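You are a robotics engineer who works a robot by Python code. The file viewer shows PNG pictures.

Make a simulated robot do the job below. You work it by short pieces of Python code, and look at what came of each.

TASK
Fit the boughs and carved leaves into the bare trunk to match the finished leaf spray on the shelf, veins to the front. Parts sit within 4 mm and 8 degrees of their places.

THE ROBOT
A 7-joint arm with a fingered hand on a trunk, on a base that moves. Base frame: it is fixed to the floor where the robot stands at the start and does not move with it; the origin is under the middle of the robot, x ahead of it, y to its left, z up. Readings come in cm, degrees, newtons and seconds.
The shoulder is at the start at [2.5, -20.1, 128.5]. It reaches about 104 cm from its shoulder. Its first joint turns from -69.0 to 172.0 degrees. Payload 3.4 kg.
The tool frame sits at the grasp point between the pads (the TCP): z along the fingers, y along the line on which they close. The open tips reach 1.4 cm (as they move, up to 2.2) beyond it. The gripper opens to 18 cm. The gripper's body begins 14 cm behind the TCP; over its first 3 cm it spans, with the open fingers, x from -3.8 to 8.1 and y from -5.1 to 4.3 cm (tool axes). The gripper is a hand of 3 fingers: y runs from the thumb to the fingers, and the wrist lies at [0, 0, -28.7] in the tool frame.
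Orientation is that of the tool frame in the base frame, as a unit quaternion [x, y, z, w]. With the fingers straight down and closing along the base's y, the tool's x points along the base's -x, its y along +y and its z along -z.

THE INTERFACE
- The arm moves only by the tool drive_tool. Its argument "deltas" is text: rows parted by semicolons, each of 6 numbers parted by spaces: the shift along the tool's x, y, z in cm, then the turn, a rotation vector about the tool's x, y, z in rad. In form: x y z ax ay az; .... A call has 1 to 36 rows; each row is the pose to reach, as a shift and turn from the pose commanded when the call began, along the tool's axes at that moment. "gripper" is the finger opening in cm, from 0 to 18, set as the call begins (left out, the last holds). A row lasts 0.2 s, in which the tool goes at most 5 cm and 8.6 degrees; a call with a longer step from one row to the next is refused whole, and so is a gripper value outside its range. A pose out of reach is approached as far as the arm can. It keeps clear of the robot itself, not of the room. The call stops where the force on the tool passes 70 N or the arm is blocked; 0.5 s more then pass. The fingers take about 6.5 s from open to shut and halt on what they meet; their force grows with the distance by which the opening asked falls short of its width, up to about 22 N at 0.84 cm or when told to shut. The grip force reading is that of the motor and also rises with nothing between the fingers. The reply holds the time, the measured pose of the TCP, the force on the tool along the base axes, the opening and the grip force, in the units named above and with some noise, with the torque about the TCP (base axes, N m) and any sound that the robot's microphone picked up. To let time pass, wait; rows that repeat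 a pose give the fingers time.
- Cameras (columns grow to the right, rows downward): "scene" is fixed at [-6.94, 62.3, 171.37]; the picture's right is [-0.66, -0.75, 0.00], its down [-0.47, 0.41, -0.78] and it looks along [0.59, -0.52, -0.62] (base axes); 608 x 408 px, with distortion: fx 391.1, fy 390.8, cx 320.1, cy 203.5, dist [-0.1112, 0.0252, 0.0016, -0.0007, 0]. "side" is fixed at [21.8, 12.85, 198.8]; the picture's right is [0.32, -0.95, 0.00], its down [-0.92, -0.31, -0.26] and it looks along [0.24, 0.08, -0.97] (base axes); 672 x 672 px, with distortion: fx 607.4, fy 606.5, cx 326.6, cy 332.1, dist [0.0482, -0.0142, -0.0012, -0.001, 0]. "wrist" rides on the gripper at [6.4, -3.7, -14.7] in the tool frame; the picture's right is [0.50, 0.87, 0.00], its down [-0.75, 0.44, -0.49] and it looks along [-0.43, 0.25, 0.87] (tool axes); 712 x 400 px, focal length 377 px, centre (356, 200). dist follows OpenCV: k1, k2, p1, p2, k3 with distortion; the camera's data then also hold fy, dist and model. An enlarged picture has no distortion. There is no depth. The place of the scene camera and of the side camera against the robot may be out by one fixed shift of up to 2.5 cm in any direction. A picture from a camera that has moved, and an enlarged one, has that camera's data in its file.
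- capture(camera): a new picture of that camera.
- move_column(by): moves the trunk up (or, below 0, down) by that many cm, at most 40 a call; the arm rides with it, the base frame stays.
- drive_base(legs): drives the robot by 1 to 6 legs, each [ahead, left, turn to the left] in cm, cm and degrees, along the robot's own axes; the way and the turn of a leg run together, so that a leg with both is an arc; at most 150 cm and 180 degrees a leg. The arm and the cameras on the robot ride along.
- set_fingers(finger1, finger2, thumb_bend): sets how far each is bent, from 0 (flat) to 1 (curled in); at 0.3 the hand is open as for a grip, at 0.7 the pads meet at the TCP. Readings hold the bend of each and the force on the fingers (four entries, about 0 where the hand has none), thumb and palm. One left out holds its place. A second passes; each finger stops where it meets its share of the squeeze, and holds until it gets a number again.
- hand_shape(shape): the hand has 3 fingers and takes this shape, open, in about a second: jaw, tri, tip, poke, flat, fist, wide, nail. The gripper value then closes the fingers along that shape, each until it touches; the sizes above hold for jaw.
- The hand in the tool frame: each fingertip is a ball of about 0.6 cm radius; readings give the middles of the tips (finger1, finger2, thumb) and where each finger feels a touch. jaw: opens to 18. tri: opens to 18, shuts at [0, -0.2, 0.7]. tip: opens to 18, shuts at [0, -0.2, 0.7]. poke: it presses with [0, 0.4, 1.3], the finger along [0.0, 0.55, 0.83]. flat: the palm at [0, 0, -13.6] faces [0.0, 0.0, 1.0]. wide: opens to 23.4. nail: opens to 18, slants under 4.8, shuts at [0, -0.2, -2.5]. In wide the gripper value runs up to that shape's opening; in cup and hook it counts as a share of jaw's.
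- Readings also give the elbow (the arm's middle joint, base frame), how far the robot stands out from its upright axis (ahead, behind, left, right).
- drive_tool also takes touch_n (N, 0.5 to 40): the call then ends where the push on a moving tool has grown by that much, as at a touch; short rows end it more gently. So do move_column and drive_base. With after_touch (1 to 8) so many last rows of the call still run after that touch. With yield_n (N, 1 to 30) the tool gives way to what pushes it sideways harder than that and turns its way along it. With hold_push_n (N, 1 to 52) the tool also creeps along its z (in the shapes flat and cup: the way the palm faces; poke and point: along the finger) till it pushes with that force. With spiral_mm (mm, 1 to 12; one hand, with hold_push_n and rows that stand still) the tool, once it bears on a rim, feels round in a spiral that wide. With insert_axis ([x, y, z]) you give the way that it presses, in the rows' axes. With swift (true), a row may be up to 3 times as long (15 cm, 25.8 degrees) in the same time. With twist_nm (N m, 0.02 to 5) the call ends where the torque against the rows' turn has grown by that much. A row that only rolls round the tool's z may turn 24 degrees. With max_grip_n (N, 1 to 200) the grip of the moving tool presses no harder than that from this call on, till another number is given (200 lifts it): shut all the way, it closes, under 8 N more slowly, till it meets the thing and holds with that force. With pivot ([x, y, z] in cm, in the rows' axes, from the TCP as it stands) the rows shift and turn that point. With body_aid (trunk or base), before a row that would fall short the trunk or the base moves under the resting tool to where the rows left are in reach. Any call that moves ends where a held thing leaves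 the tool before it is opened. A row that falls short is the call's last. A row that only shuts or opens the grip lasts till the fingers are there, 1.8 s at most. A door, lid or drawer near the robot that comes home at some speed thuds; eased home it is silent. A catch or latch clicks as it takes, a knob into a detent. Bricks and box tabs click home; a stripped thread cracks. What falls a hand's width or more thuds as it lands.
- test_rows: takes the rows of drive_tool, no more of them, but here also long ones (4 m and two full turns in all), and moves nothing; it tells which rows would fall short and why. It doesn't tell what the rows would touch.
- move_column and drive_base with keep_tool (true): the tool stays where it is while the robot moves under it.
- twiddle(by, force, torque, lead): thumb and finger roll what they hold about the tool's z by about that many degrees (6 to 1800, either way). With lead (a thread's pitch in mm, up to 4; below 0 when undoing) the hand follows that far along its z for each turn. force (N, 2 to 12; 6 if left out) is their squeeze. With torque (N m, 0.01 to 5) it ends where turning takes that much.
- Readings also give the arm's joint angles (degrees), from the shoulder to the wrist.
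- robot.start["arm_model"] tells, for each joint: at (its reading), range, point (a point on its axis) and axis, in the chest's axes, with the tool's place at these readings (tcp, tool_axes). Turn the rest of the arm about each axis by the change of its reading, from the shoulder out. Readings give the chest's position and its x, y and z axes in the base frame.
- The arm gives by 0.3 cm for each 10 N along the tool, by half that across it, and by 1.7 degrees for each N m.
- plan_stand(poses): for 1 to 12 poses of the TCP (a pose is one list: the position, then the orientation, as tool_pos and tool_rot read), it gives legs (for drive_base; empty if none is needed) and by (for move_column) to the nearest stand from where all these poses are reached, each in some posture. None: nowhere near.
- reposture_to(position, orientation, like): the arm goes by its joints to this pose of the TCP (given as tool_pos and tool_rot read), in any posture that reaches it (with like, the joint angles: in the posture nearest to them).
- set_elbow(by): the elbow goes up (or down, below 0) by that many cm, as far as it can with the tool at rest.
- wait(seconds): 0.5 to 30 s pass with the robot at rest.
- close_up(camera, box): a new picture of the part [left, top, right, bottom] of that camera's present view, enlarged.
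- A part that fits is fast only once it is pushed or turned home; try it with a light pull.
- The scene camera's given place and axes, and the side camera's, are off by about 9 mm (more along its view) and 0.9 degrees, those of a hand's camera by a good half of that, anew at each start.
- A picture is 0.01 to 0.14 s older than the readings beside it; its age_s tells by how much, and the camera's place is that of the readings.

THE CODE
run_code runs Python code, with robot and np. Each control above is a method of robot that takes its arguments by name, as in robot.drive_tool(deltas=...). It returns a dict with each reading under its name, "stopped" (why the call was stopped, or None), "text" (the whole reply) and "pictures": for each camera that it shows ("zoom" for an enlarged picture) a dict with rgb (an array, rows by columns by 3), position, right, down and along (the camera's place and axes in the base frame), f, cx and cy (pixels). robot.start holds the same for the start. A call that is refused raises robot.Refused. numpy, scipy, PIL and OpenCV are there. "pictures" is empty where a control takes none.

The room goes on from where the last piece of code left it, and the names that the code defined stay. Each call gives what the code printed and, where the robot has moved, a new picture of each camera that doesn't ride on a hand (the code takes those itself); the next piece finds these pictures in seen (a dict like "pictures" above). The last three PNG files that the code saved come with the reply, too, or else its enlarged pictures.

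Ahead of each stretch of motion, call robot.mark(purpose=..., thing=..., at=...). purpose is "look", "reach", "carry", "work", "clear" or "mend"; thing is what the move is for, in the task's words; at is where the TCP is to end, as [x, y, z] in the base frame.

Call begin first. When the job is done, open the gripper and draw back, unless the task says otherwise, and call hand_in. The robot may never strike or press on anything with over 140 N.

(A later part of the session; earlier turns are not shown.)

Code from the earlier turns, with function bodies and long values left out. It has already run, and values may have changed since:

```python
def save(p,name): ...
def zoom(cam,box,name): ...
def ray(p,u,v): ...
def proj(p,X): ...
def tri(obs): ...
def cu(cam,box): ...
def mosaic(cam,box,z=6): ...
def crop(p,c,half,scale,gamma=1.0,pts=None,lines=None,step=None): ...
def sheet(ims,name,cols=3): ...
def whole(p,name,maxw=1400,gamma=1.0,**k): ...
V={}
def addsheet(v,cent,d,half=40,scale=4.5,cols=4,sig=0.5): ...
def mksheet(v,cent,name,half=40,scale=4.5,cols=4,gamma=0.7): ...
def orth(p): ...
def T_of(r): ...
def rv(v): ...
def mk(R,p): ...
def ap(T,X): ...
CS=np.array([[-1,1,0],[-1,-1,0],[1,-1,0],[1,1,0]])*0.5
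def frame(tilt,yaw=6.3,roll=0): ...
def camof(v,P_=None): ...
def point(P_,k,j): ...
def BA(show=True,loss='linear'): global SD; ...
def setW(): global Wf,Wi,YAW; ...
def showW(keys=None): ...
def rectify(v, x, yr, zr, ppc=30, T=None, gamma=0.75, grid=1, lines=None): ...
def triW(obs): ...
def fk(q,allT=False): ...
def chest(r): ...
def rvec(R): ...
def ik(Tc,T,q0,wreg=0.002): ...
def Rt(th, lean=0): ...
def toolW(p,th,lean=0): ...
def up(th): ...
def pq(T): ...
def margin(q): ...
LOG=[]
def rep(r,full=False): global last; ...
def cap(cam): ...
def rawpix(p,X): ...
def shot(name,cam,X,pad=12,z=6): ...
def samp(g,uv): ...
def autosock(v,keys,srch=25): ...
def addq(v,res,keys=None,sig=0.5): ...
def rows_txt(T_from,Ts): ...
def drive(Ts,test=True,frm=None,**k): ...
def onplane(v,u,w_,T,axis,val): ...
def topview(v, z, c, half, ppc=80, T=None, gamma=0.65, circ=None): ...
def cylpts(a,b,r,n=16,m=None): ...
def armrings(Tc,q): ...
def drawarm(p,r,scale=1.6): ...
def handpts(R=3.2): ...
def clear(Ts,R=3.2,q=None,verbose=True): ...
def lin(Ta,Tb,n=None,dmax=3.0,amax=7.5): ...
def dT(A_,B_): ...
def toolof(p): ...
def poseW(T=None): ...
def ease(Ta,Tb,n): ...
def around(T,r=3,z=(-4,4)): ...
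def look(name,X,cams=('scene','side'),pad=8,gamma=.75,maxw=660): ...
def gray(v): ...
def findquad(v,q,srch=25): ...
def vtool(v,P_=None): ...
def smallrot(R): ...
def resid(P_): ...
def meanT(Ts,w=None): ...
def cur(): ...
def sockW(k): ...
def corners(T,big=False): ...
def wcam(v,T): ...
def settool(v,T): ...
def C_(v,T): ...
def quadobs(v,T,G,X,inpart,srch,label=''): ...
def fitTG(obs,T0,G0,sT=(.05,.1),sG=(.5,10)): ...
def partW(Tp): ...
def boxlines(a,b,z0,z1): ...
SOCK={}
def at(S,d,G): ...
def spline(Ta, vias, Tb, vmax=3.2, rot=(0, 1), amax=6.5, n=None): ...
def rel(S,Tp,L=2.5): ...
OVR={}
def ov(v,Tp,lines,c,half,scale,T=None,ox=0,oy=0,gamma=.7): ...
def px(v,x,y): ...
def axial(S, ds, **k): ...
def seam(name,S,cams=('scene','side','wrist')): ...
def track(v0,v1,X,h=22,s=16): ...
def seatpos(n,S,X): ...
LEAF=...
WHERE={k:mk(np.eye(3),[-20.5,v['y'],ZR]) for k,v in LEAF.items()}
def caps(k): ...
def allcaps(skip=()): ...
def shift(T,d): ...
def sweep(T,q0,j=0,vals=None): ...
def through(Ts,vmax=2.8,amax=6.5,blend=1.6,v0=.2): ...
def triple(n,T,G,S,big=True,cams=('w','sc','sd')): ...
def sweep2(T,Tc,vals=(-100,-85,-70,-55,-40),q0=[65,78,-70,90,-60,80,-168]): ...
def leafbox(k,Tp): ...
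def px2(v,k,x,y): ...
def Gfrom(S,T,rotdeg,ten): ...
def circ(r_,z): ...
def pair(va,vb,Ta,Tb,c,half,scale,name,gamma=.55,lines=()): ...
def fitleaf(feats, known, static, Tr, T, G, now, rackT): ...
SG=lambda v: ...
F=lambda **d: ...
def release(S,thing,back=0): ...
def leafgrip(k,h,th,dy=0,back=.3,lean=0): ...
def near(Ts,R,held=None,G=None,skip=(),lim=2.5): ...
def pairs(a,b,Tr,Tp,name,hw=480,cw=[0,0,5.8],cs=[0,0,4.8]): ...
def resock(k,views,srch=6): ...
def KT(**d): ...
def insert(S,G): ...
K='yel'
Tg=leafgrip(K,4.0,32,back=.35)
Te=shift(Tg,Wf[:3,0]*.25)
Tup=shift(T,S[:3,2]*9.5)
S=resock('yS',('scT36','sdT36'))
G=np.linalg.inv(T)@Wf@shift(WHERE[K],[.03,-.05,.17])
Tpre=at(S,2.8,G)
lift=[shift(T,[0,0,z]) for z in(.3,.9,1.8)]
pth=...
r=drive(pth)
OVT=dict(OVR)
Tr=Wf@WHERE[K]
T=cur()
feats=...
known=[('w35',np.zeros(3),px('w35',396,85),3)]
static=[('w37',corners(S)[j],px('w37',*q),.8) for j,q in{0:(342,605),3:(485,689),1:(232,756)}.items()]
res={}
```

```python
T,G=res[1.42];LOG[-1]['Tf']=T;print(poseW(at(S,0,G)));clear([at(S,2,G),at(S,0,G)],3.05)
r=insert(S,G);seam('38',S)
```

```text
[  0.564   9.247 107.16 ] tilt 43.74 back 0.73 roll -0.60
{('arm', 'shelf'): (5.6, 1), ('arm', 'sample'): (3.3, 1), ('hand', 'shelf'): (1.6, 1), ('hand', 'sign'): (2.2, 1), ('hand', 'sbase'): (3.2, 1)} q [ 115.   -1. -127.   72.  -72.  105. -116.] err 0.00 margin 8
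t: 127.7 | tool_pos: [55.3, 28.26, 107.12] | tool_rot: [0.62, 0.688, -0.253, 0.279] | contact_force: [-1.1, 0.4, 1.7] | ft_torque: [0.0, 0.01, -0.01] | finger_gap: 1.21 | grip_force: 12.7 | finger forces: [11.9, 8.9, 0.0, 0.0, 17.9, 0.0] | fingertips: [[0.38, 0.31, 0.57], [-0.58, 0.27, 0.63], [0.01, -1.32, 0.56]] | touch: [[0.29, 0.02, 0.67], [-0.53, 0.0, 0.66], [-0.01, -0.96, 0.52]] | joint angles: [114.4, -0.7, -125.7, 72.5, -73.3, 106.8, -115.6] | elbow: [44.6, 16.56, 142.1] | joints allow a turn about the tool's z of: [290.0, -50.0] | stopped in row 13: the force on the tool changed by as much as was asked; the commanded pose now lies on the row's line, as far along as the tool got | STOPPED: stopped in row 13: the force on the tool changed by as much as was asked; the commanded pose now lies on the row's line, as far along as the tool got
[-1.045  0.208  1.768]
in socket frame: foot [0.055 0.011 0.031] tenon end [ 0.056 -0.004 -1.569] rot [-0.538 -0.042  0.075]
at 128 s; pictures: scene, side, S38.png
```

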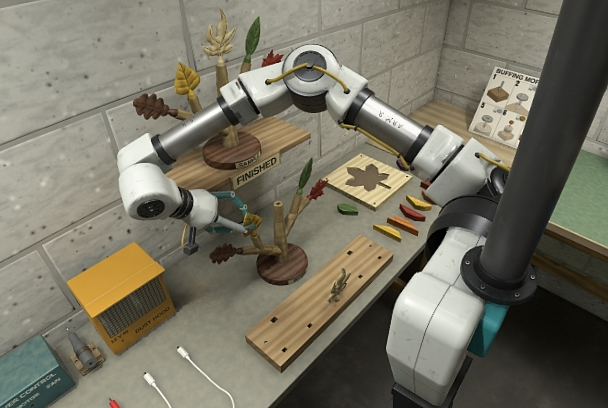

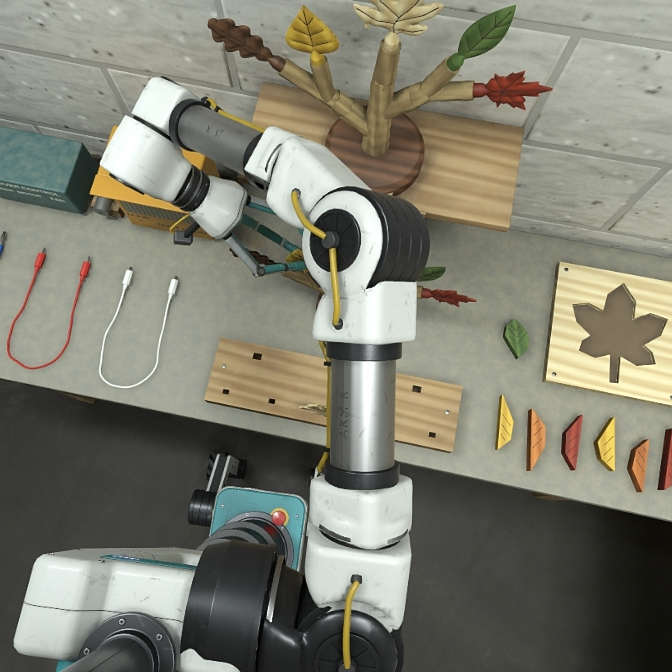

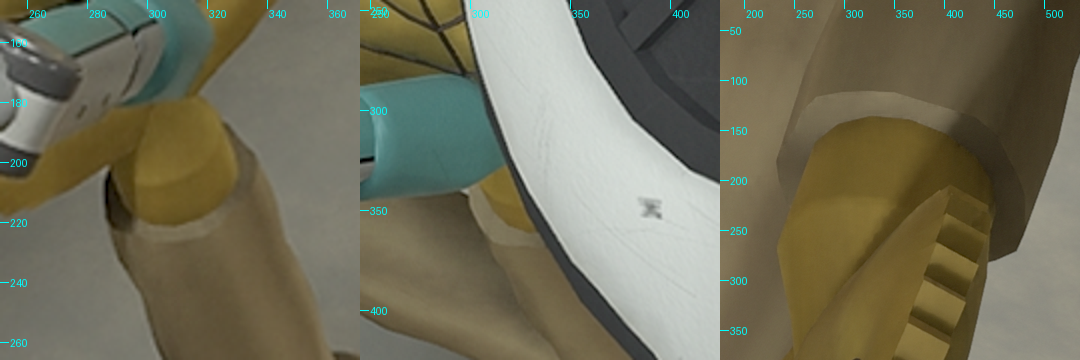

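```python
r=release(S,'yellow leaf');WHERE[K]=Wi@S;print(poseW())
K='crm';Tg=leafgrip(K,3.95,-28,dy=.1,back=.35);Te=shift(Tg,Wf[:3,0]*.25);T=cur()
Tup=toolW(ap(Wi,T[:3,3])+9.3*up(22),41)
pth=through([T,Tup,toolW([-9,11,115],30),toolW([-18,3,108],-12),shift(Te,[0,0,11]),Te],vmax=2.8)
assert near(pth,3.05)>.5;clear(pth,3.05);print(robot.test_rows(deltas=rows_txt(cur(),pth))['text'])
look('39',leafbox('yel',S),('scene','wr'),pad=14)
```

```text
t: 129.7 | tool_pos: [55.2, 28.37, 107.21] | tool_rot: [0.621, 0.688, -0.252, 0.279] | contact_force: [0.6, 0.4, -0.3] | ft_torque: [0.02, 0.01, 0.02] | finger_gap: 5.05 | grip_force: 0.2 | finger forces: [0.0, 0.0, 0.1, 0.0, 0.0, 0.0] | fingertips: [[2.55, 1.57, 0.67], [-2.76, 1.53, 0.69], [0.0, -3.06, 0.73]] | joint angles: [114.6, -0.7, -125.6, 72.5, -73.2, 106.9, -115.6] | elbow: [44.78, 16.6, 142.24] | joints allow a turn about the tool's z of: [290.0, -50.0] | STOPPED: None
[  0.559   9.382 107.293] tilt 44.16 back 0.67 roll -0.63
23 {('hand', 'oak'): (2.05, 0), ('hand', 'yel'): (0.65, 1), ('hand', 'crm'): (0.74, 18)}
{('arm', 'sample'): (3.4, 0), ('hand', 'shelf'): (1.6, 0), ('hand', 'sign'): (2.5, 0), ('hand', 'sbase'): (3.3, 0), ('hand', 'table'): (3.6, 22), ('hand', 'rack'): (1.5, 22)} q [ 101.   80. -124.  132.  -87.   48. -131.] err 0.00 margin 6
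every row is in reach
fingertips at the last pose, as now bent (base frame): [[37.1, 20.1, 93.4], [37.7, 15.4, 90.9], [32.8, 17.3, 92.1]]
at 130 s; pictures: scene, side, L39.png
```

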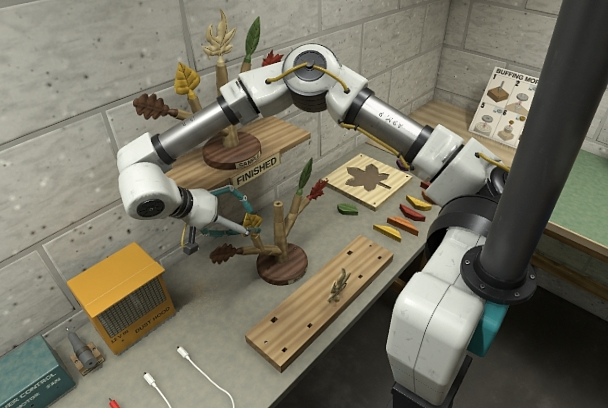

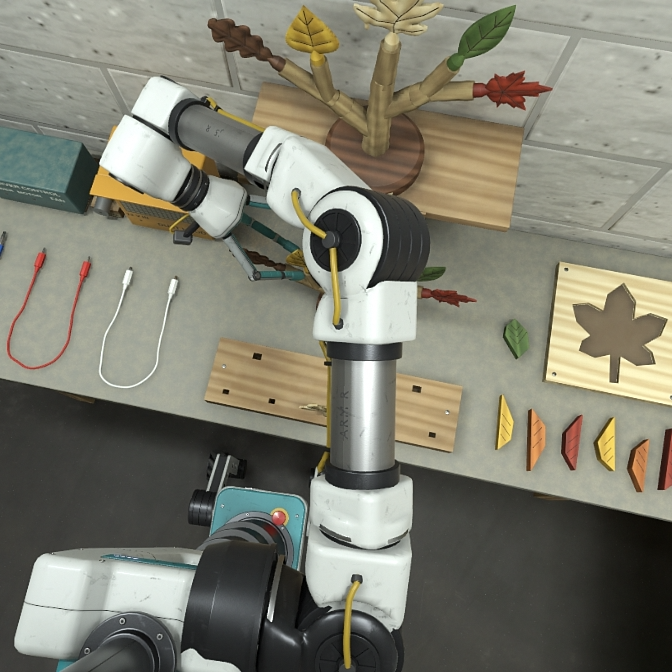

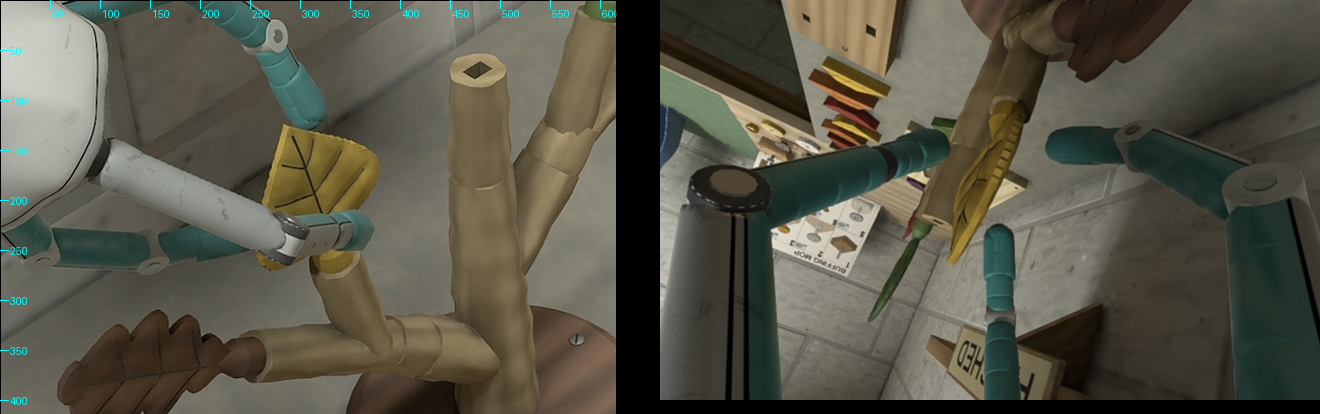

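```python
robot.mark(purpose='reach',thing='cream leaf',at=[float(x) for x in Tg[:3,3]])
r=drive(pth);print(poseW(),'want',poseW(Tg))
assert r['stopped'] is None and np.linalg.norm(cur()[:3,3]-Te[:3,3])<.6
look('40',leafbox(K,Wf@WHERE[K]),('scene','side','wrist'),pad=20)
r=drive(lin(cur(),Tg,2)+[Tg]*7,gripper=0,max_grip_n=13);print(poseW())
look('41',leafbox(K,Wf@WHERE[K]),('scene','side','wrist'),pad=20)
```

```text
t: 134.7 | tool_pos: [35.9, 17.33, 92.78] | tool_rot: [0.643, 0.726, 0.161, -0.182] | contact_force: [-0.3, -0.2, 0.4] | ft_torque: [-0.02, 0.04, -0.02] | finger_gap: 5.05 | grip_force: 0.0 | finger forces: [0.0, 0.0, 0.0, 0.1, 0.0, 0.1] | fingertips: [[2.55, 1.57, 0.67], [-2.76, 1.53, 0.69], [0.0, -3.06, 0.73]] | joint angles: [99.8, 79.4, -122.5, 132.9, -87.3, 48.6, -129.5] | elbow: [26.95, -28.29, 128.3] | joints allow a turn about the tool's z of: [300.0, -40.0] | STOPPED: None
[-19.88    0.744  92.786] tilt -28.09 back 0.16 roll 0.13 want [-20.14    0.818  92.81 ] tilt -28.00 back -0.00 roll -0.00
t: 137.1 | tool_pos: [35.71, 17.36, 92.78] | tool_rot: [0.645, 0.725, 0.16, -0.179] | contact_force: [-0.8, 0.5, -0.3] | mean force: [-0.03, 0.23, 0.28] | ft_torque: [0.01, 0.01, 0.0] | finger_gap: 0.94 | grip_force: 12.4 | finger forces: [11.0, 10.0, 0.0, 0.0, 15.1, 0.0] | fingertips: [[0.39, 0.61, 0.6], [-0.44, 0.48, 0.69], [-0.03, -1.04, 0.7]] | touch: [[0.34, 0.32, 0.67], [-0.38, 0.34, 0.58], [0.01, -0.78, 0.74]] | joint angles: [99.9, 79.7, -122.4, 133.6, -88.2, 48.8, -128.3] | elbow: [26.77, -28.37, 128.45] | joints allow a turn about the tool's z of: [300.0, -40.0] | STOPPED: None
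[-20.04    0.755  92.796] tilt -27.83 back -0.14 roll -0.12
at 137 s; pictures: scene, side, L40.png, L41.png
```

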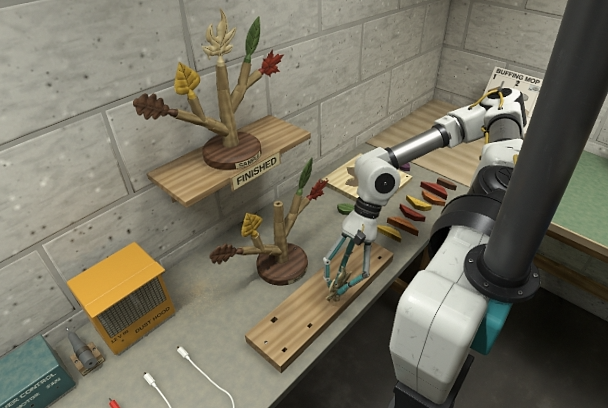

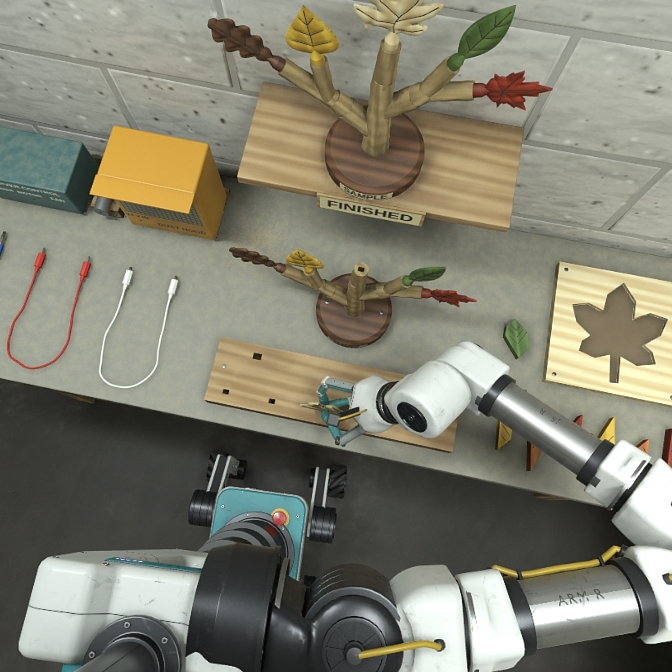

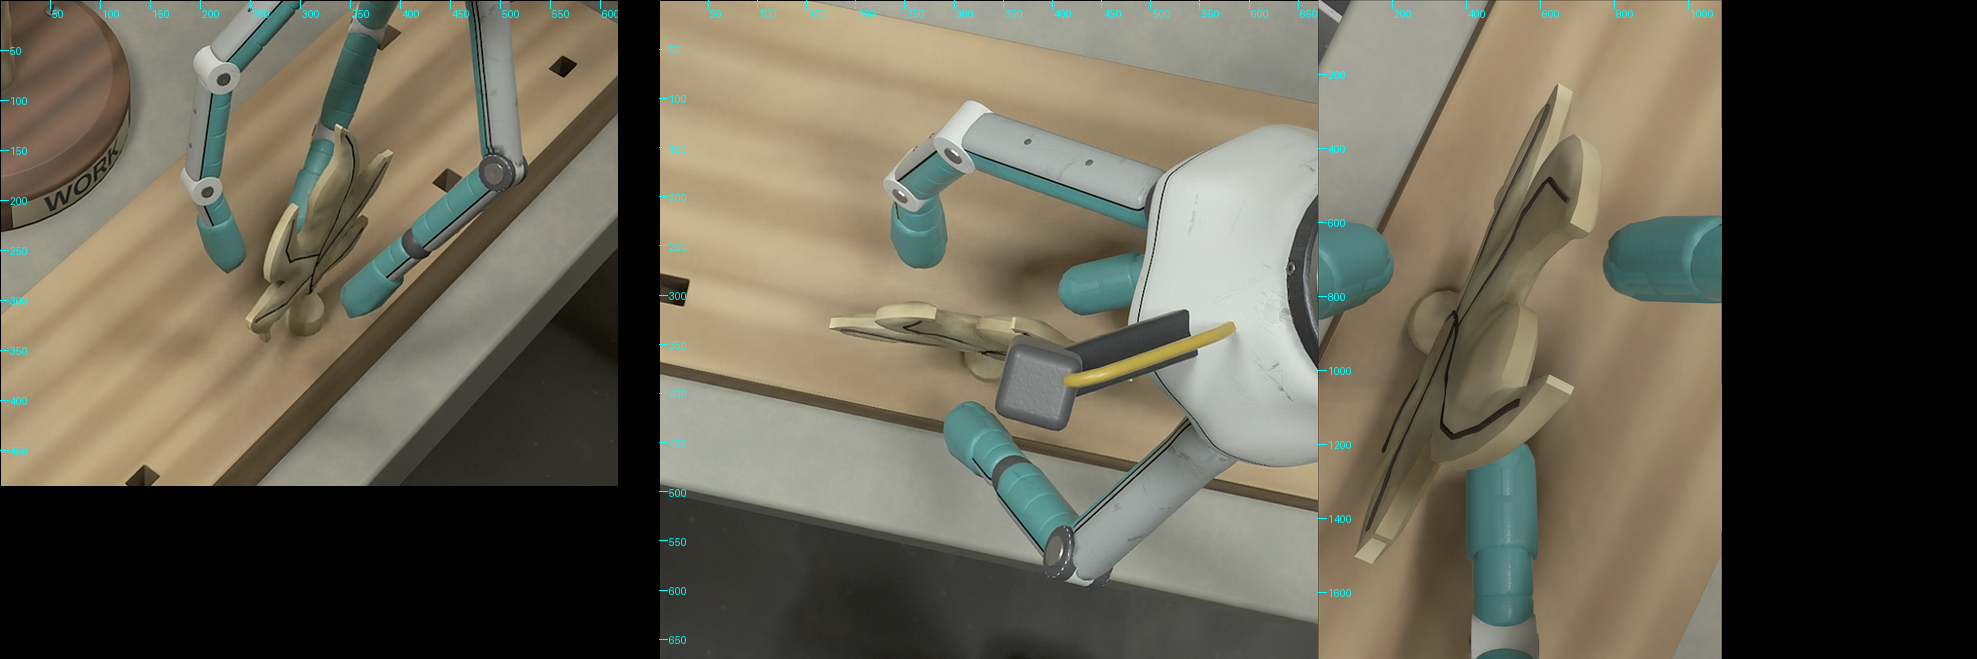

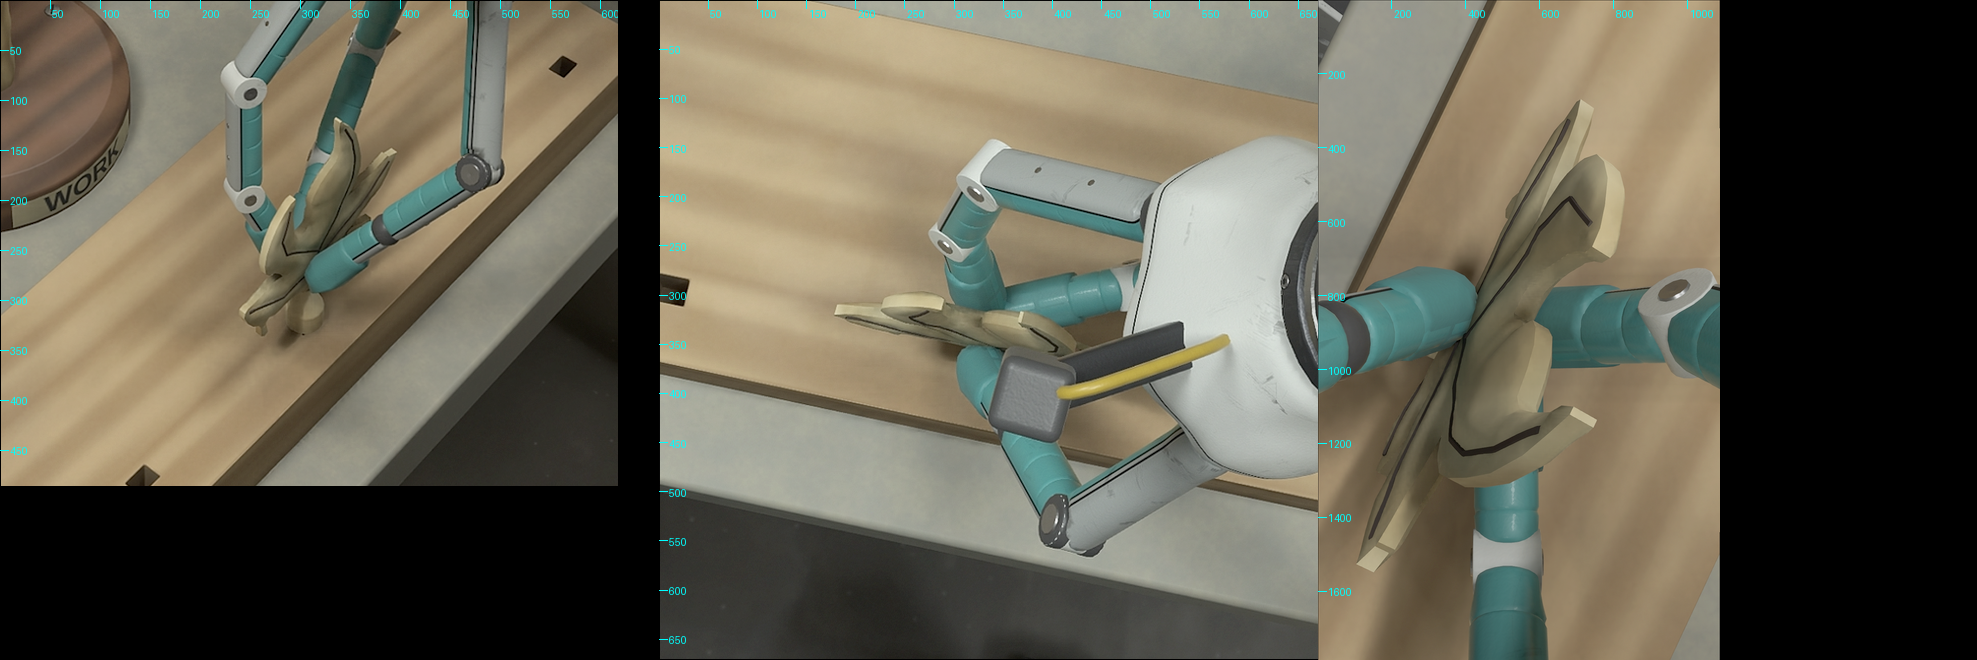

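```python
S=SOCK['tT'];T=cur();G=np.linalg.inv(T)@Wf@shift(WHERE[K],[.03,0,.15])@mk(rv([0,0,np.radians(-3)]),[0,0,0]);Tpre=at(S,2.9,G);print(poseW(Tpre))
lift=[shift(T,[0,0,z]) for z in(.3,.9,1.8)]
pth=lift+through([lift[-1],shift(T,[0,0,10]),shift(at(S,7,G),Wf[:3,0]*-9),shift(at(S,7.5,G),Wf[:3,0]*0),Tpre],vmax=2.7,v0=.5)
assert near(pth,1.1,K,G,lim=4)>.2 and near(pth,1.1,skip=(K,))>1.5;q=clear(pth+[at(S,0,G)],1.1)
robot.mark(purpose='carry',thing='cream leaf',at=[float(x) for x in at(S,0,G)[:3,3]])
r=drive(pth);print(poseW(),'want',poseW(Tpre));rel(S,cur()@G,1.6)
look('42',np.r_[leafbox(K,cur()@G),[S[:3,3]]],('scene','side','wrist'),pad=20)
triple('42',cur(),G,S,False);OVT=dict(OVR)
Tr=Wf@WHERE[K];T=cur()
def pairs(a,b,Tr,Tp,name,hw=(333,700),sw=.75,hs=(62,131),ss=4,cw=[0,0,5.8],cs=[0,0,4.8]):
    ims=[];ox=0
    for v,Tq in(('w'+a,Tr),('w'+b,Tp),('sc'+a,Tr),('sc'+b,Tp)):
        if v[0]=='w':
            Tt=V[v]['r']['Tf'];settool(v,Tt);c=proj(camof(v),ap(Tq,cw));half=hw;s=sw
        else: c=proj(camof(v),ap(Tq,cs));half=hs;s=ss
        ims.append(crop(V[v],c,half,s,.7,lines=[proj(camof(v),ap(Tq,circ(.76,0)))]));OVR[v]=(int(round(c[0]-half[0])),int(round(c[1]-half[1])),s)
    w_=max(i.width for i in ims)
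    for i,v in enumerate(('w'+a,'w'+b,'sc'+a,'sc'+b)): OVR[v]=OVR[v]+(i*w_,0)
    sheet(ims,name,4)
pairs('40','42',Tr,T@G,'a2.png',hs=(83,175),ss=3,cw=[0,0,6.5],cs=[0,0,5.5])
```

```text
[  0.425  -0.907 114.774] tilt -30.69 back 1.26 roll 2.53
21 {('part', 'trunk'): (0.45, 20), ('part', 'grn'): (2.71, 20), ('hand', 'grn'): (3.75, 20)}
21 {}
{('arm', 'sample'): (3.9, 17), ('hand', 'shelf'): (2.1, 21), ('hand', 'sign'): (1.8, 21), ('hand', 'sbase'): (3.0, 21), ('hand', 'table'): (4.6, 0), ('hand', 'rack'): (2.5, 0)} q [ 106.   64. -102.   97.  -57.   74. -150.] err 0.00 margin 8
t: 141.8 | tool_pos: [56.28, 18.21, 114.92] | tool_rot: [0.622, 0.737, 0.172, -0.2] | contact_force: [0.2, -0.3, 0.0] | ft_torque: [0.02, 0.04, 0.01] | finger_gap: 1.15 | grip_force: 12.8 | finger forces: [10.9, 9.9, 0.0, 0.0, 18.3, 0.0] | fingertips: [[0.4, 0.33, 0.6], [-0.64, 0.34, 0.47], [-0.09, -1.32, 0.72]] | touch: [[0.38, -0.01, 0.6], [-0.53, 0.07, 0.59], [0.0, -0.9, 0.59]] | joint angles: [114.2, 63.6, -107.9, 97.8, -54.3, 74.7, -148.9] | elbow: [34.64, -22.21, 135.65] | joints allow a turn about the tool's z of: [330.0, -20.0] | STOPPED: None
[  0.411  -0.795 114.891] tilt -30.57 back 1.20 roll 2.61 want [  0.425  -0.907 114.774] tilt -30.69 back 1.26 roll 2.53
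in socket frame: foot [-0.008  0.108  3.011] tenon end [-0.005  0.104  1.411] rot [-0.125 -0.088  0.048]
at 142 s; pictures: scene, side, L42.png, a1.png, a2.png
```

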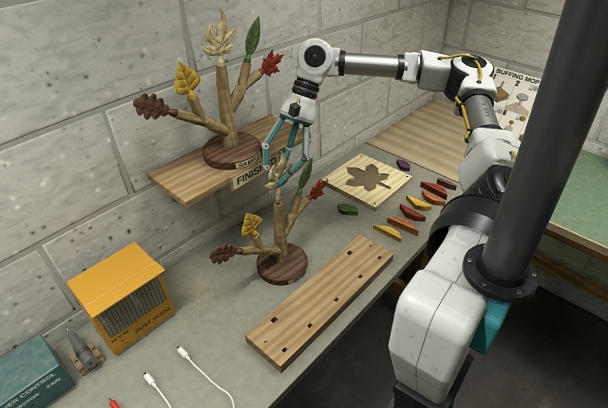

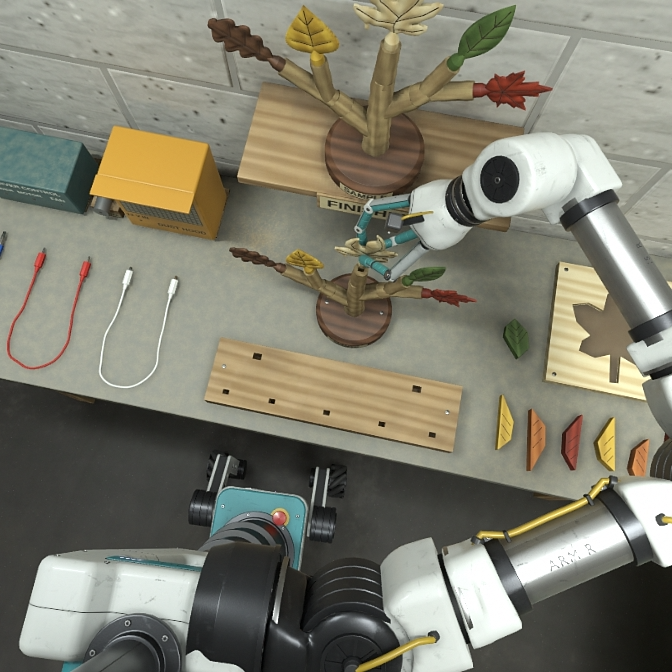

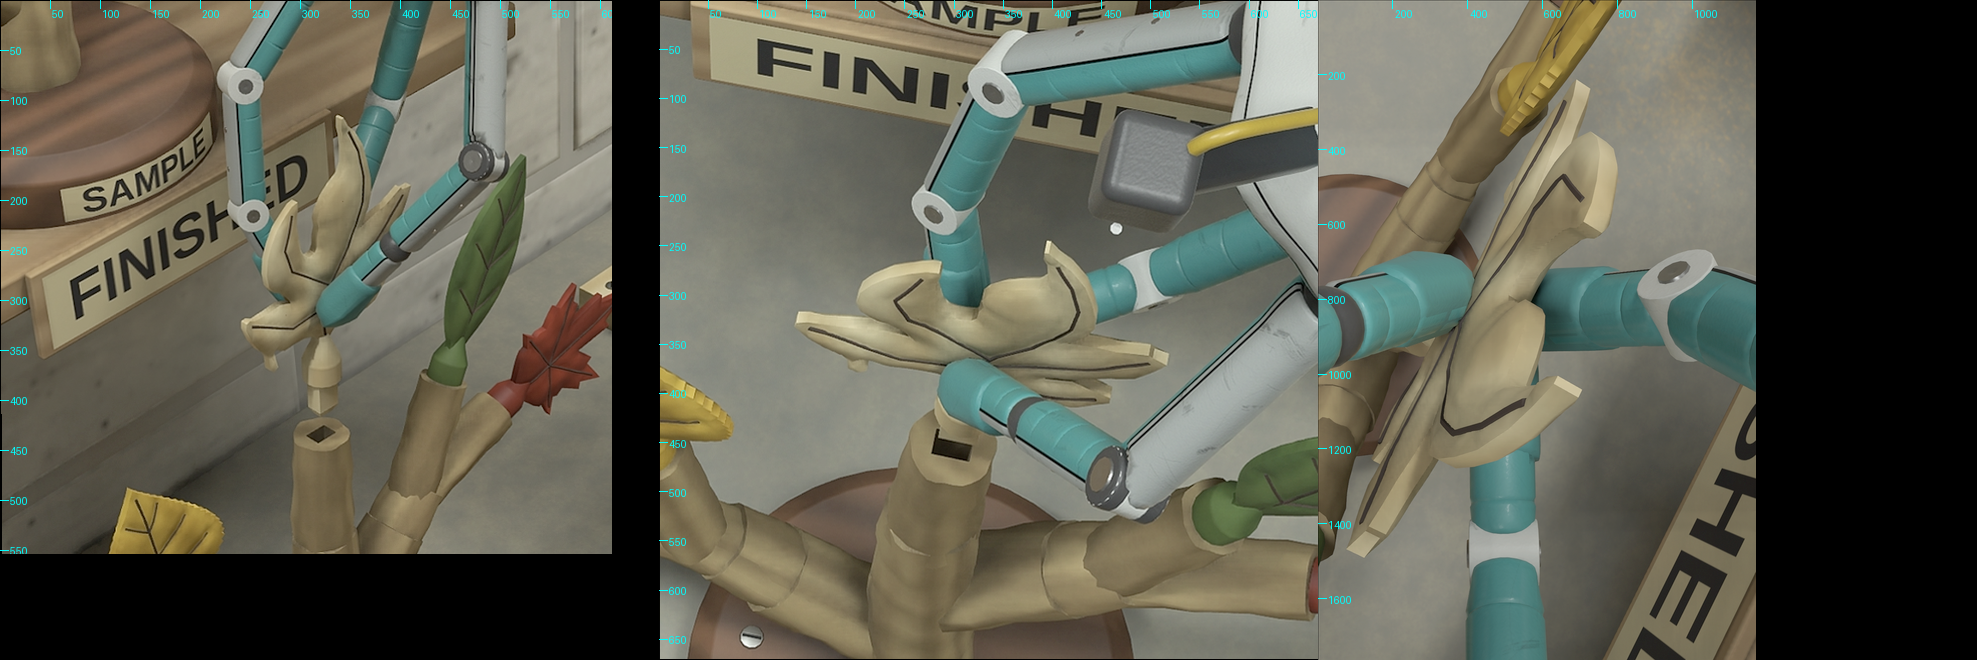

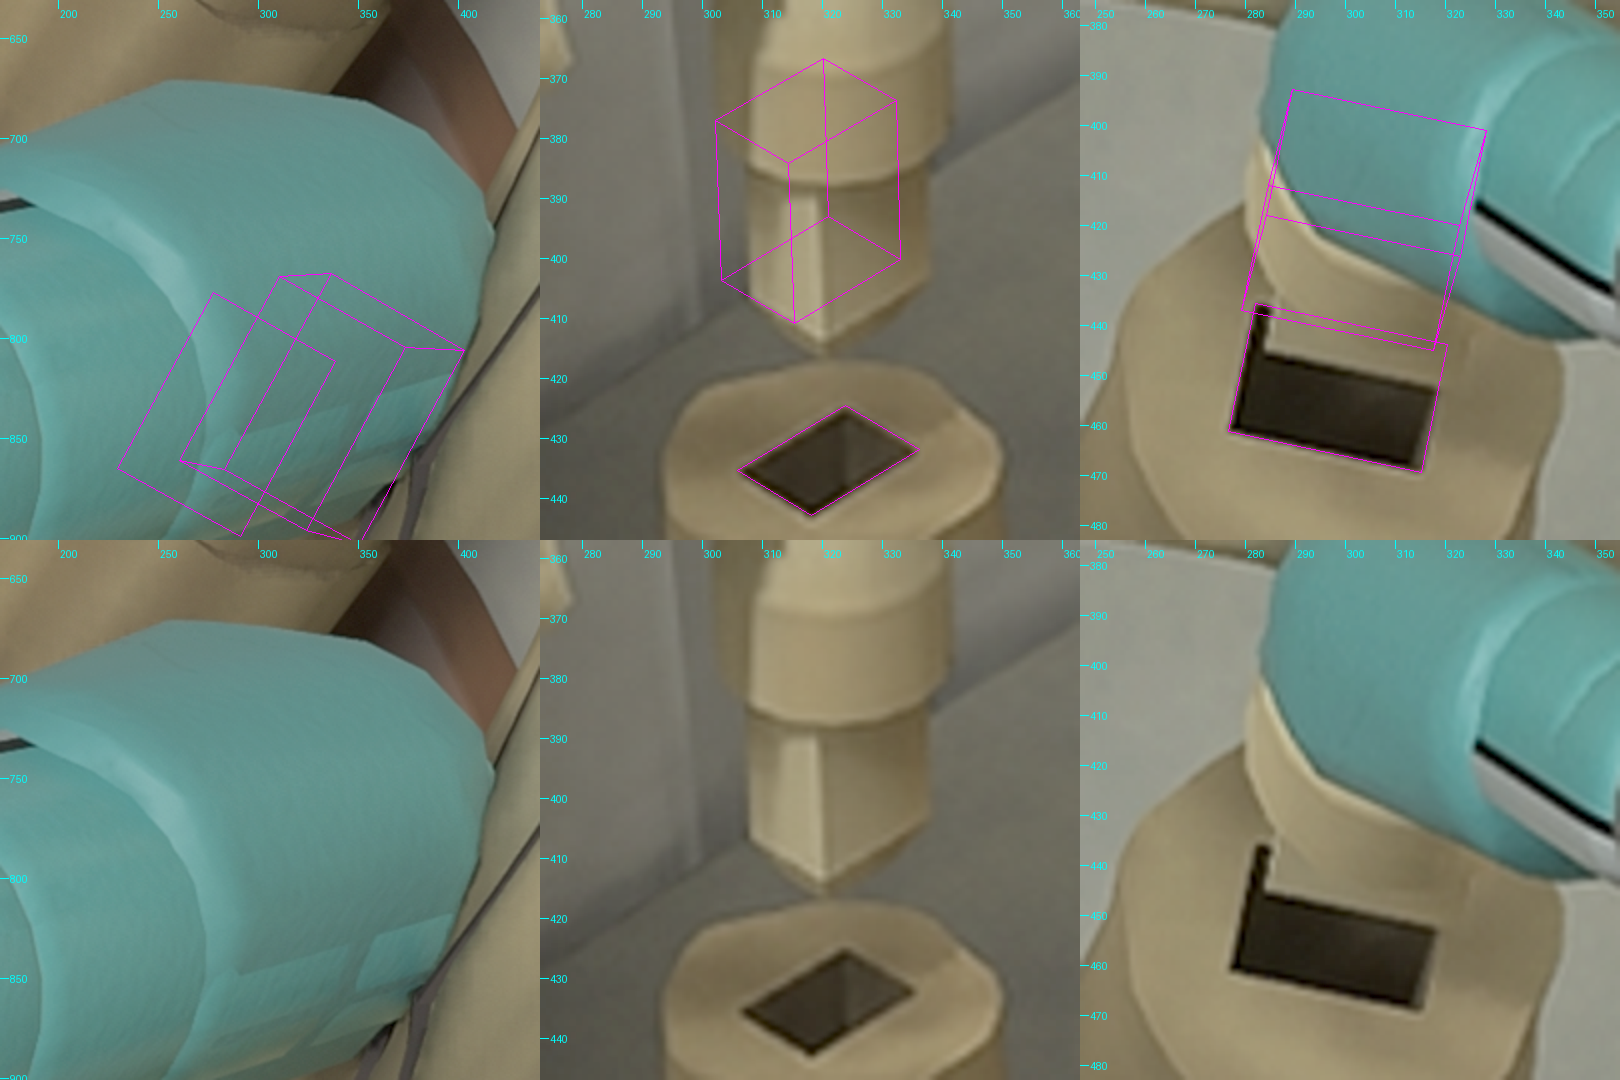

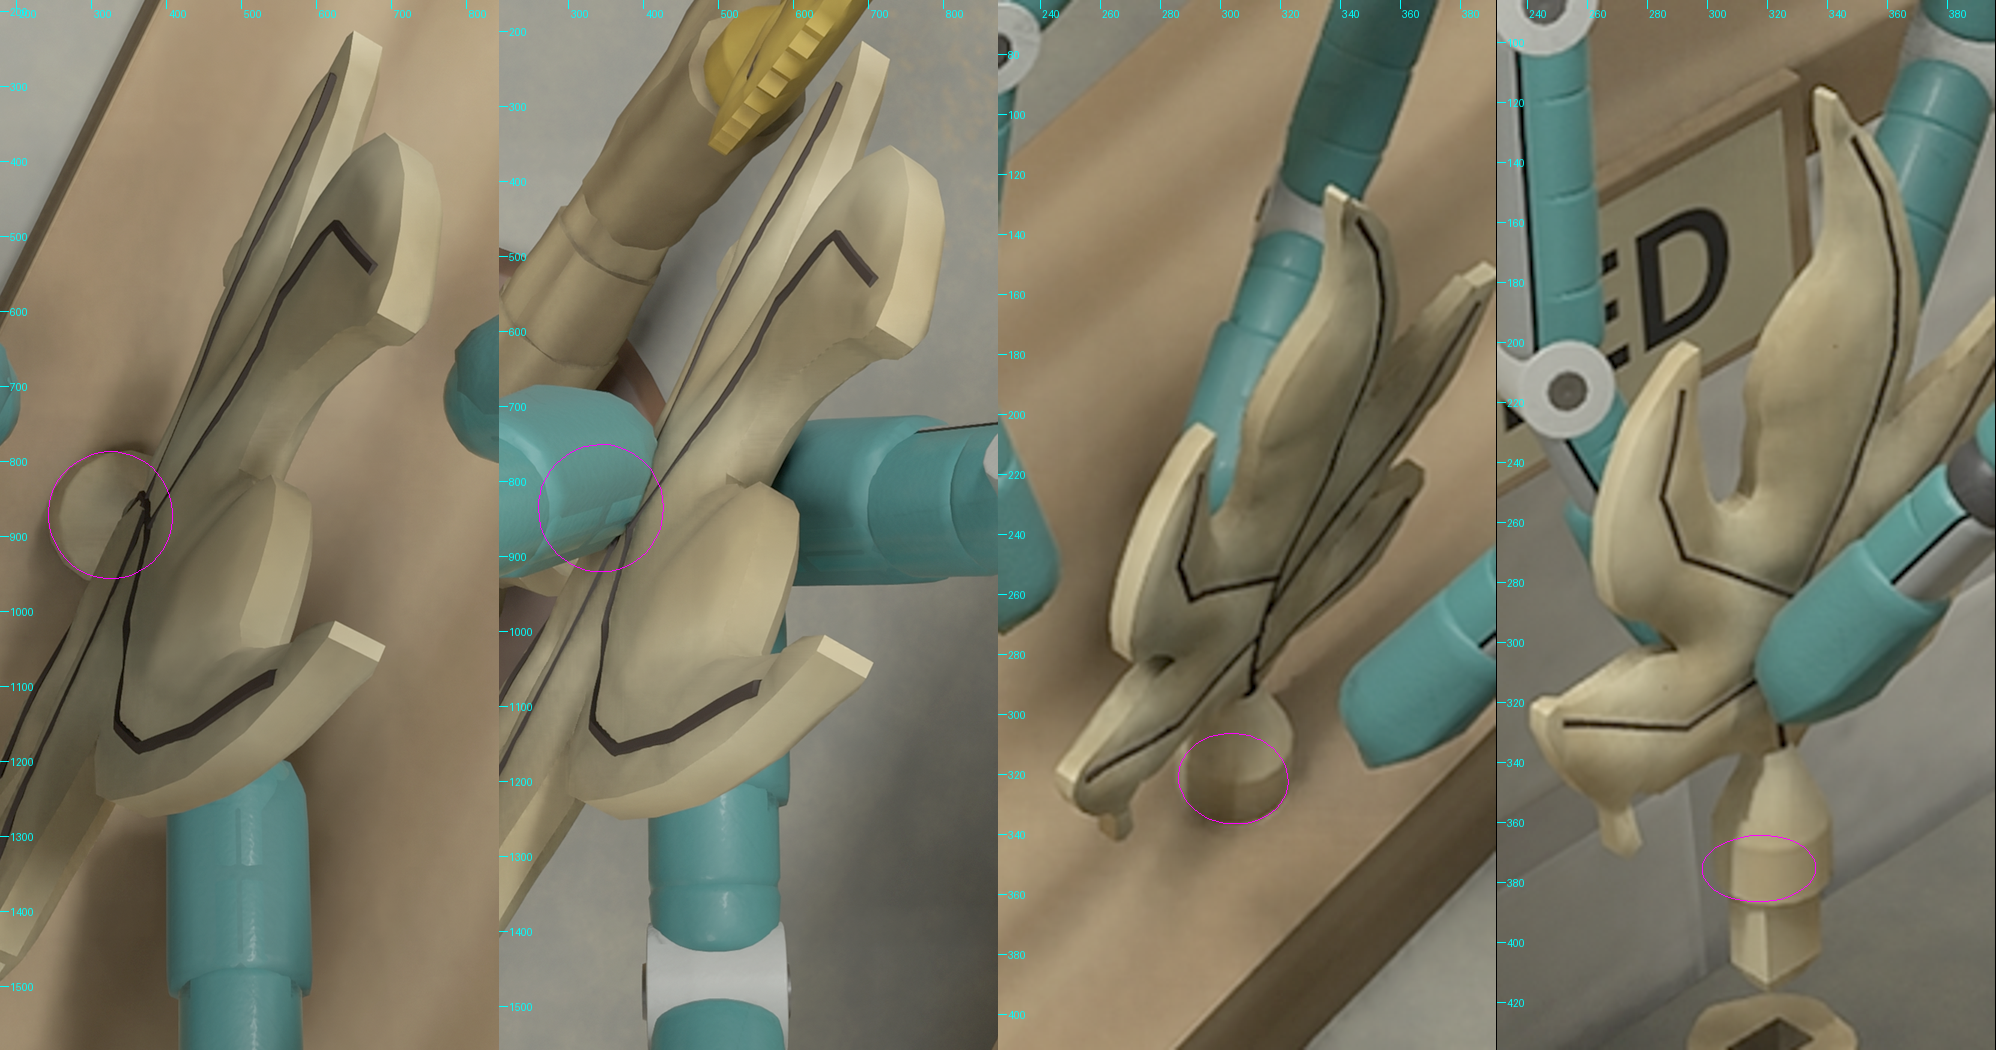

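```python
ssd=660/max(V['sd42']['rgb'].shape[:2]);SDP=lambda x,y:[('sd42',np.array([(x-660)/ssd,y/ssd]),1.5)]
feats=dict(top=F(w40=(275,677),sc40=(1358,219),w42=(759,687),sc42=(1855,137))+SDP(1055,268),le=F(w40=(374,267),sc40=(1203,472),w42=(874,283),sc42=(1683,391))+SDP(922,280),
 lk=F(w40=(334,226),sc40=(1182,567),w42=(836,236),sc42=(1662,497)),fl=F(w40=(333,74),sc40=(1086,780),w42=(839,84),sc42=(1563,724))+SDP(808,327))
known=[('w40',np.zeros(3),px('w40',113,516),3)]
OVR.update(OVT);res={}
for L in(1.33,1.45):
    tc=CS*[.7,1,0]+[0,0,-L]
    res[L]=fitleaf(feats,known+KT(sc42={3:(749,838),0:(825,883),1:(930,820)},sd42={0:(1265,892)}),[],Tr,T,G,('w42','sc42','sd42'),V['w40']['r']['Tf']);rel(S,res[L][0]@res[L][1],1.7);print(poseW(at(S,0,res[L][1])))
```

```text
rms 0.80 max 2.5 at 34 dT [-0.081 -0.024 -0.041 -0.008 -0.061 -0.026] sdG [0.025 0.025 0.047] [0.122 0.131 0.217]
{'top': [-0.7, -1.11, 11.23], 'le': [-0.59, 1.82, 8.75], 'lk': [-0.7, 2.32, 7.43], 'fl': [-0.8, 4.24, 4.96]}
in socket frame: foot [-0.134 -0.046  2.84 ] tenon end [-0.137 -0.047  1.14 ] rot [-0.043  0.113 -0.492]
[  0.455  -0.629 112.017] tilt -30.59 back 1.26 roll 3.11
rms 0.70 max 2.4 at 34 dT [-0.093 -0.01  -0.033 -0.025 -0.071 -0.029] sdG [0.024 0.024 0.047] [0.122 0.131 0.217]
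{'top': [-0.67, -1.15, 11.14], 'le': [-0.57, 1.78, 8.68], 'lk': [-0.67, 2.29, 7.36], 'fl': [-0.78, 4.22, 4.9]}
in socket frame: foot [-0.131 -0.043  2.946] tenon end [-0.125 -0.053  1.246] rot [-0.354 -0.188 -0.353]
[  0.464  -0.637 111.915] tilt -30.89 back 1.46 roll 2.85
at 142 s; pictures: none, as the robot has not moved
```

```python
T,G=meanT([res[1.33][0],res[1.45][0]]),meanT([res[1.33][1],res[1.45][1]]);LOG[-1]['Tf']=T
clear([at(S,2,G),at(S,0,G)],3.05);near([at(S,0,G)],3.05,skip=(K,),lim=4)
r=insert(S,G);seam('43',S,('scene','side'))
```

```text
{('arm', 'sample'): (4.0, 1), ('hand', 'shelf'): (1.7, 0), ('hand', 'sign'): (1.5, 0), ('hand', 'sbase'): (2.9, 1)} q [ 111.   64. -108.   98.  -55.   72. -151.] err 0.00 margin 21
1 {('hand', 'trunk'): (1.96, 0), ('hand', 'grn'): (2.96, 0)}
t: 145.2 | tool_pos: [56.4, 18.27, 111.88] | tool_rot: [0.619, 0.739, 0.172, -0.202] | contact_force: [-0.4, 0.4, 1.8] | ft_torque: [0.03, 0.05, 0.0] | finger_gap: 1.18 | grip_force: 12.5 | finger forces: [10.7, 10.4, 0.1, 0.1, 18.7, 0.1] | fingertips: [[0.4, 0.33, 0.6], [-0.64, 0.34, 0.47], [-0.04, -1.33, 0.6]] | touch: [[0.43, 0.01, 0.48], [-0.47, 0.03, 0.61], [0.07, -0.85, 0.61]] | joint angles: [113.4, 63.7, -111.0, 98.4, -54.3, 71.4, -151.2] | elbow: [34.6, -22.15, 134.76] | joints allow a turn about the tool's z of: [330.0, -20.0] | stopped in row 13: the force on the tool changed by as much as was asked; the commanded pose now lies on the row's line, as far along as the tool got | STOPPED: stopped in row 13: the force on the tool changed by as much as was asked; the commanded pose now lies on the row's line, as far along as the tool got
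[-0.35   0.535  1.775]
in socket frame: foot [ 0.054 -0.126 -0.03 ] tenon end [ 0.051 -0.126 -1.63 ] rot [0.006 0.096 0.047]
at 145 s; pictures: scene, side, S43.png
```

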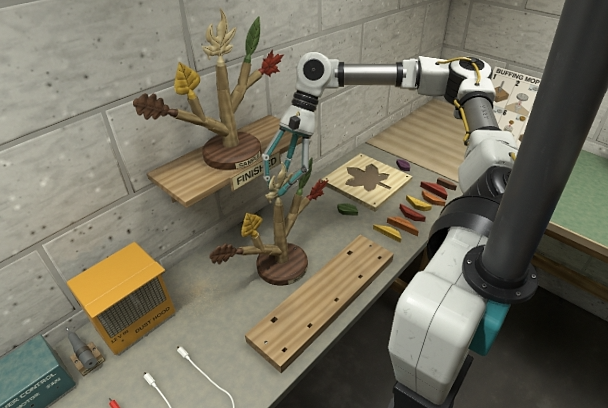

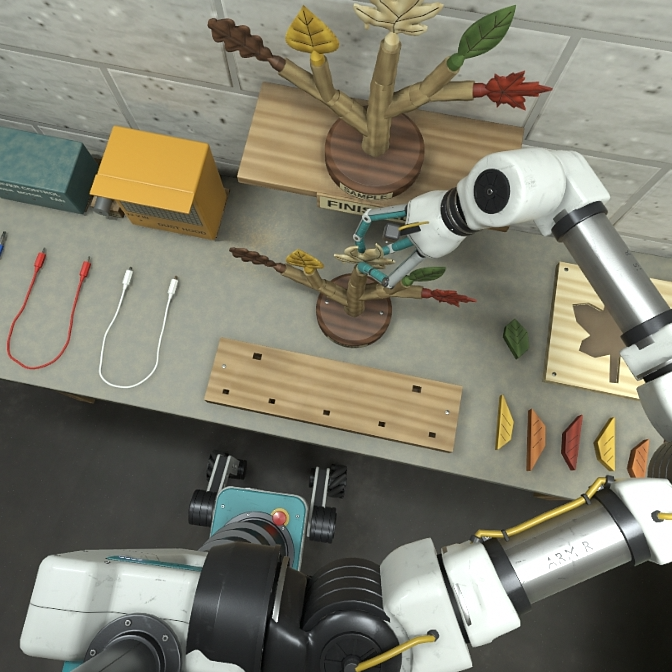

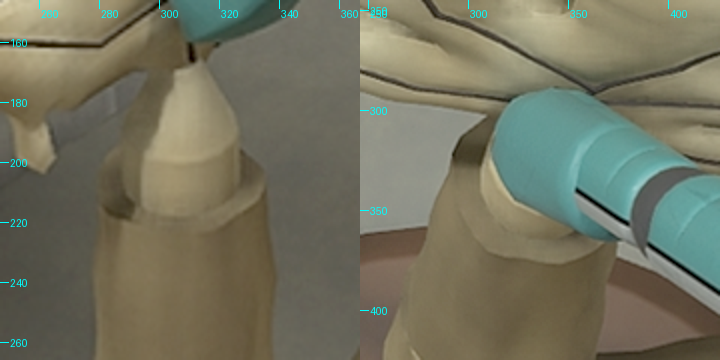

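```python
Tend=toolW([-15,-17,125],-22)
robot.mark(purpose='clear',thing='cream leaf',at=[float(x) for x in Tend[:3,3]])
T=cur();r=drive([shift(T,S[:3,2]*.03),shift(T,S[:3,2]*.06),shift(T,S[:3,2]*.15)],gripper=4.8);WHERE[K]=Wi@S;print(poseW())
T=cur();Tup=toolW(ap(Wi,T[:3,3])+12.5*up(-22),-30)
pth=through([T,Tup,toolW([-6,-11,126],-27),Tend],vmax=2.6)
assert near(pth,3.05)>.5;clear(pth,3.05)
r=drive(pth);print(poseW())
tree=ap(Wf,[[0,y,z] for y in(22,-20) for z in(95,110)]+[[0,0,121],[0,-12,117],[0,0,86]])
shot('scF','scene',tree,8);shot('sdF','side',tree,8)
sheet([rectify('scF',-.3,(23,-20),(85,122),23),rectify('sc0',13.65,(24.05,-18.95),(116.9,153.9),23)],'a1.png',2)
whole(V['sdF'],'a2.png',1800)
```

```text
t: 147.2 | tool_pos: [56.41, 18.3, 111.93] | tool_rot: [0.619, 0.739, 0.172, -0.202] | contact_force: [-0.3, -0.3, 0.1] | ft_torque: [0.0, 0.02, 0.02] | finger_gap: 4.91 | grip_force: 0.1 | finger forces: [0.0, 0.0, 0.1, 0.1, 0.0, 0.0] | fingertips: [[2.65, 1.43, 0.69], [-2.58, 1.45, 0.74], [-0.03, -2.93, 0.74]] | joint angles: [113.4, 63.7, -110.9, 98.5, -54.4, 71.4, -151.1] | elbow: [34.43, -22.04, 134.59] | joints allow a turn about the tool's z of: [330.0, -20.0] | STOPPED: None
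[  0.538  -0.728 111.973] tilt -30.73 back 1.45 roll 2.99
16 {('hand', 'crm'): (0.56, 2)}
{('arm', 'sample'): (4.2, 0), ('hand', 'shelf'): (1.7, 0), ('hand', 'sign'): (1.5, 0), ('hand', 'sbase'): (2.9, 0)} q [ 133.   86. -100.  107.  -57.  107. -143.] err 0.00 margin 8
t: 150.8 | tool_pos: [42.78, 0.2, 124.95] | tool_rot: [0.653, 0.733, 0.129, -0.142] | contact_force: [0.0, 0.2, 0.5] | ft_torque: [0.0, -0.03, -0.01] | finger_gap: 4.91 | grip_force: 0.1 | finger forces: [0.0, 0.0, 0.0, 0.0, 0.0, 0.1] | fingertips: [[2.65, 1.43, 0.69], [-2.58, 1.45, 0.74], [-0.03, -2.93, 0.74]] | joint angles: [132.6, 86.0, -99.2, 108.3, -56.6, 106.8, -142.0] | elbow: [22.12, -29.75, 131.85] | joints allow a turn about the tool's z of: [310.0, -30.0] | STOPPED: None
[-15.093 -17.08  124.982] tilt -22.12 back -0.26 roll -0.07
a2.png scale 1 (1720, 672)
at 151 s; pictures: scene, side, a1.png, a2.png
```

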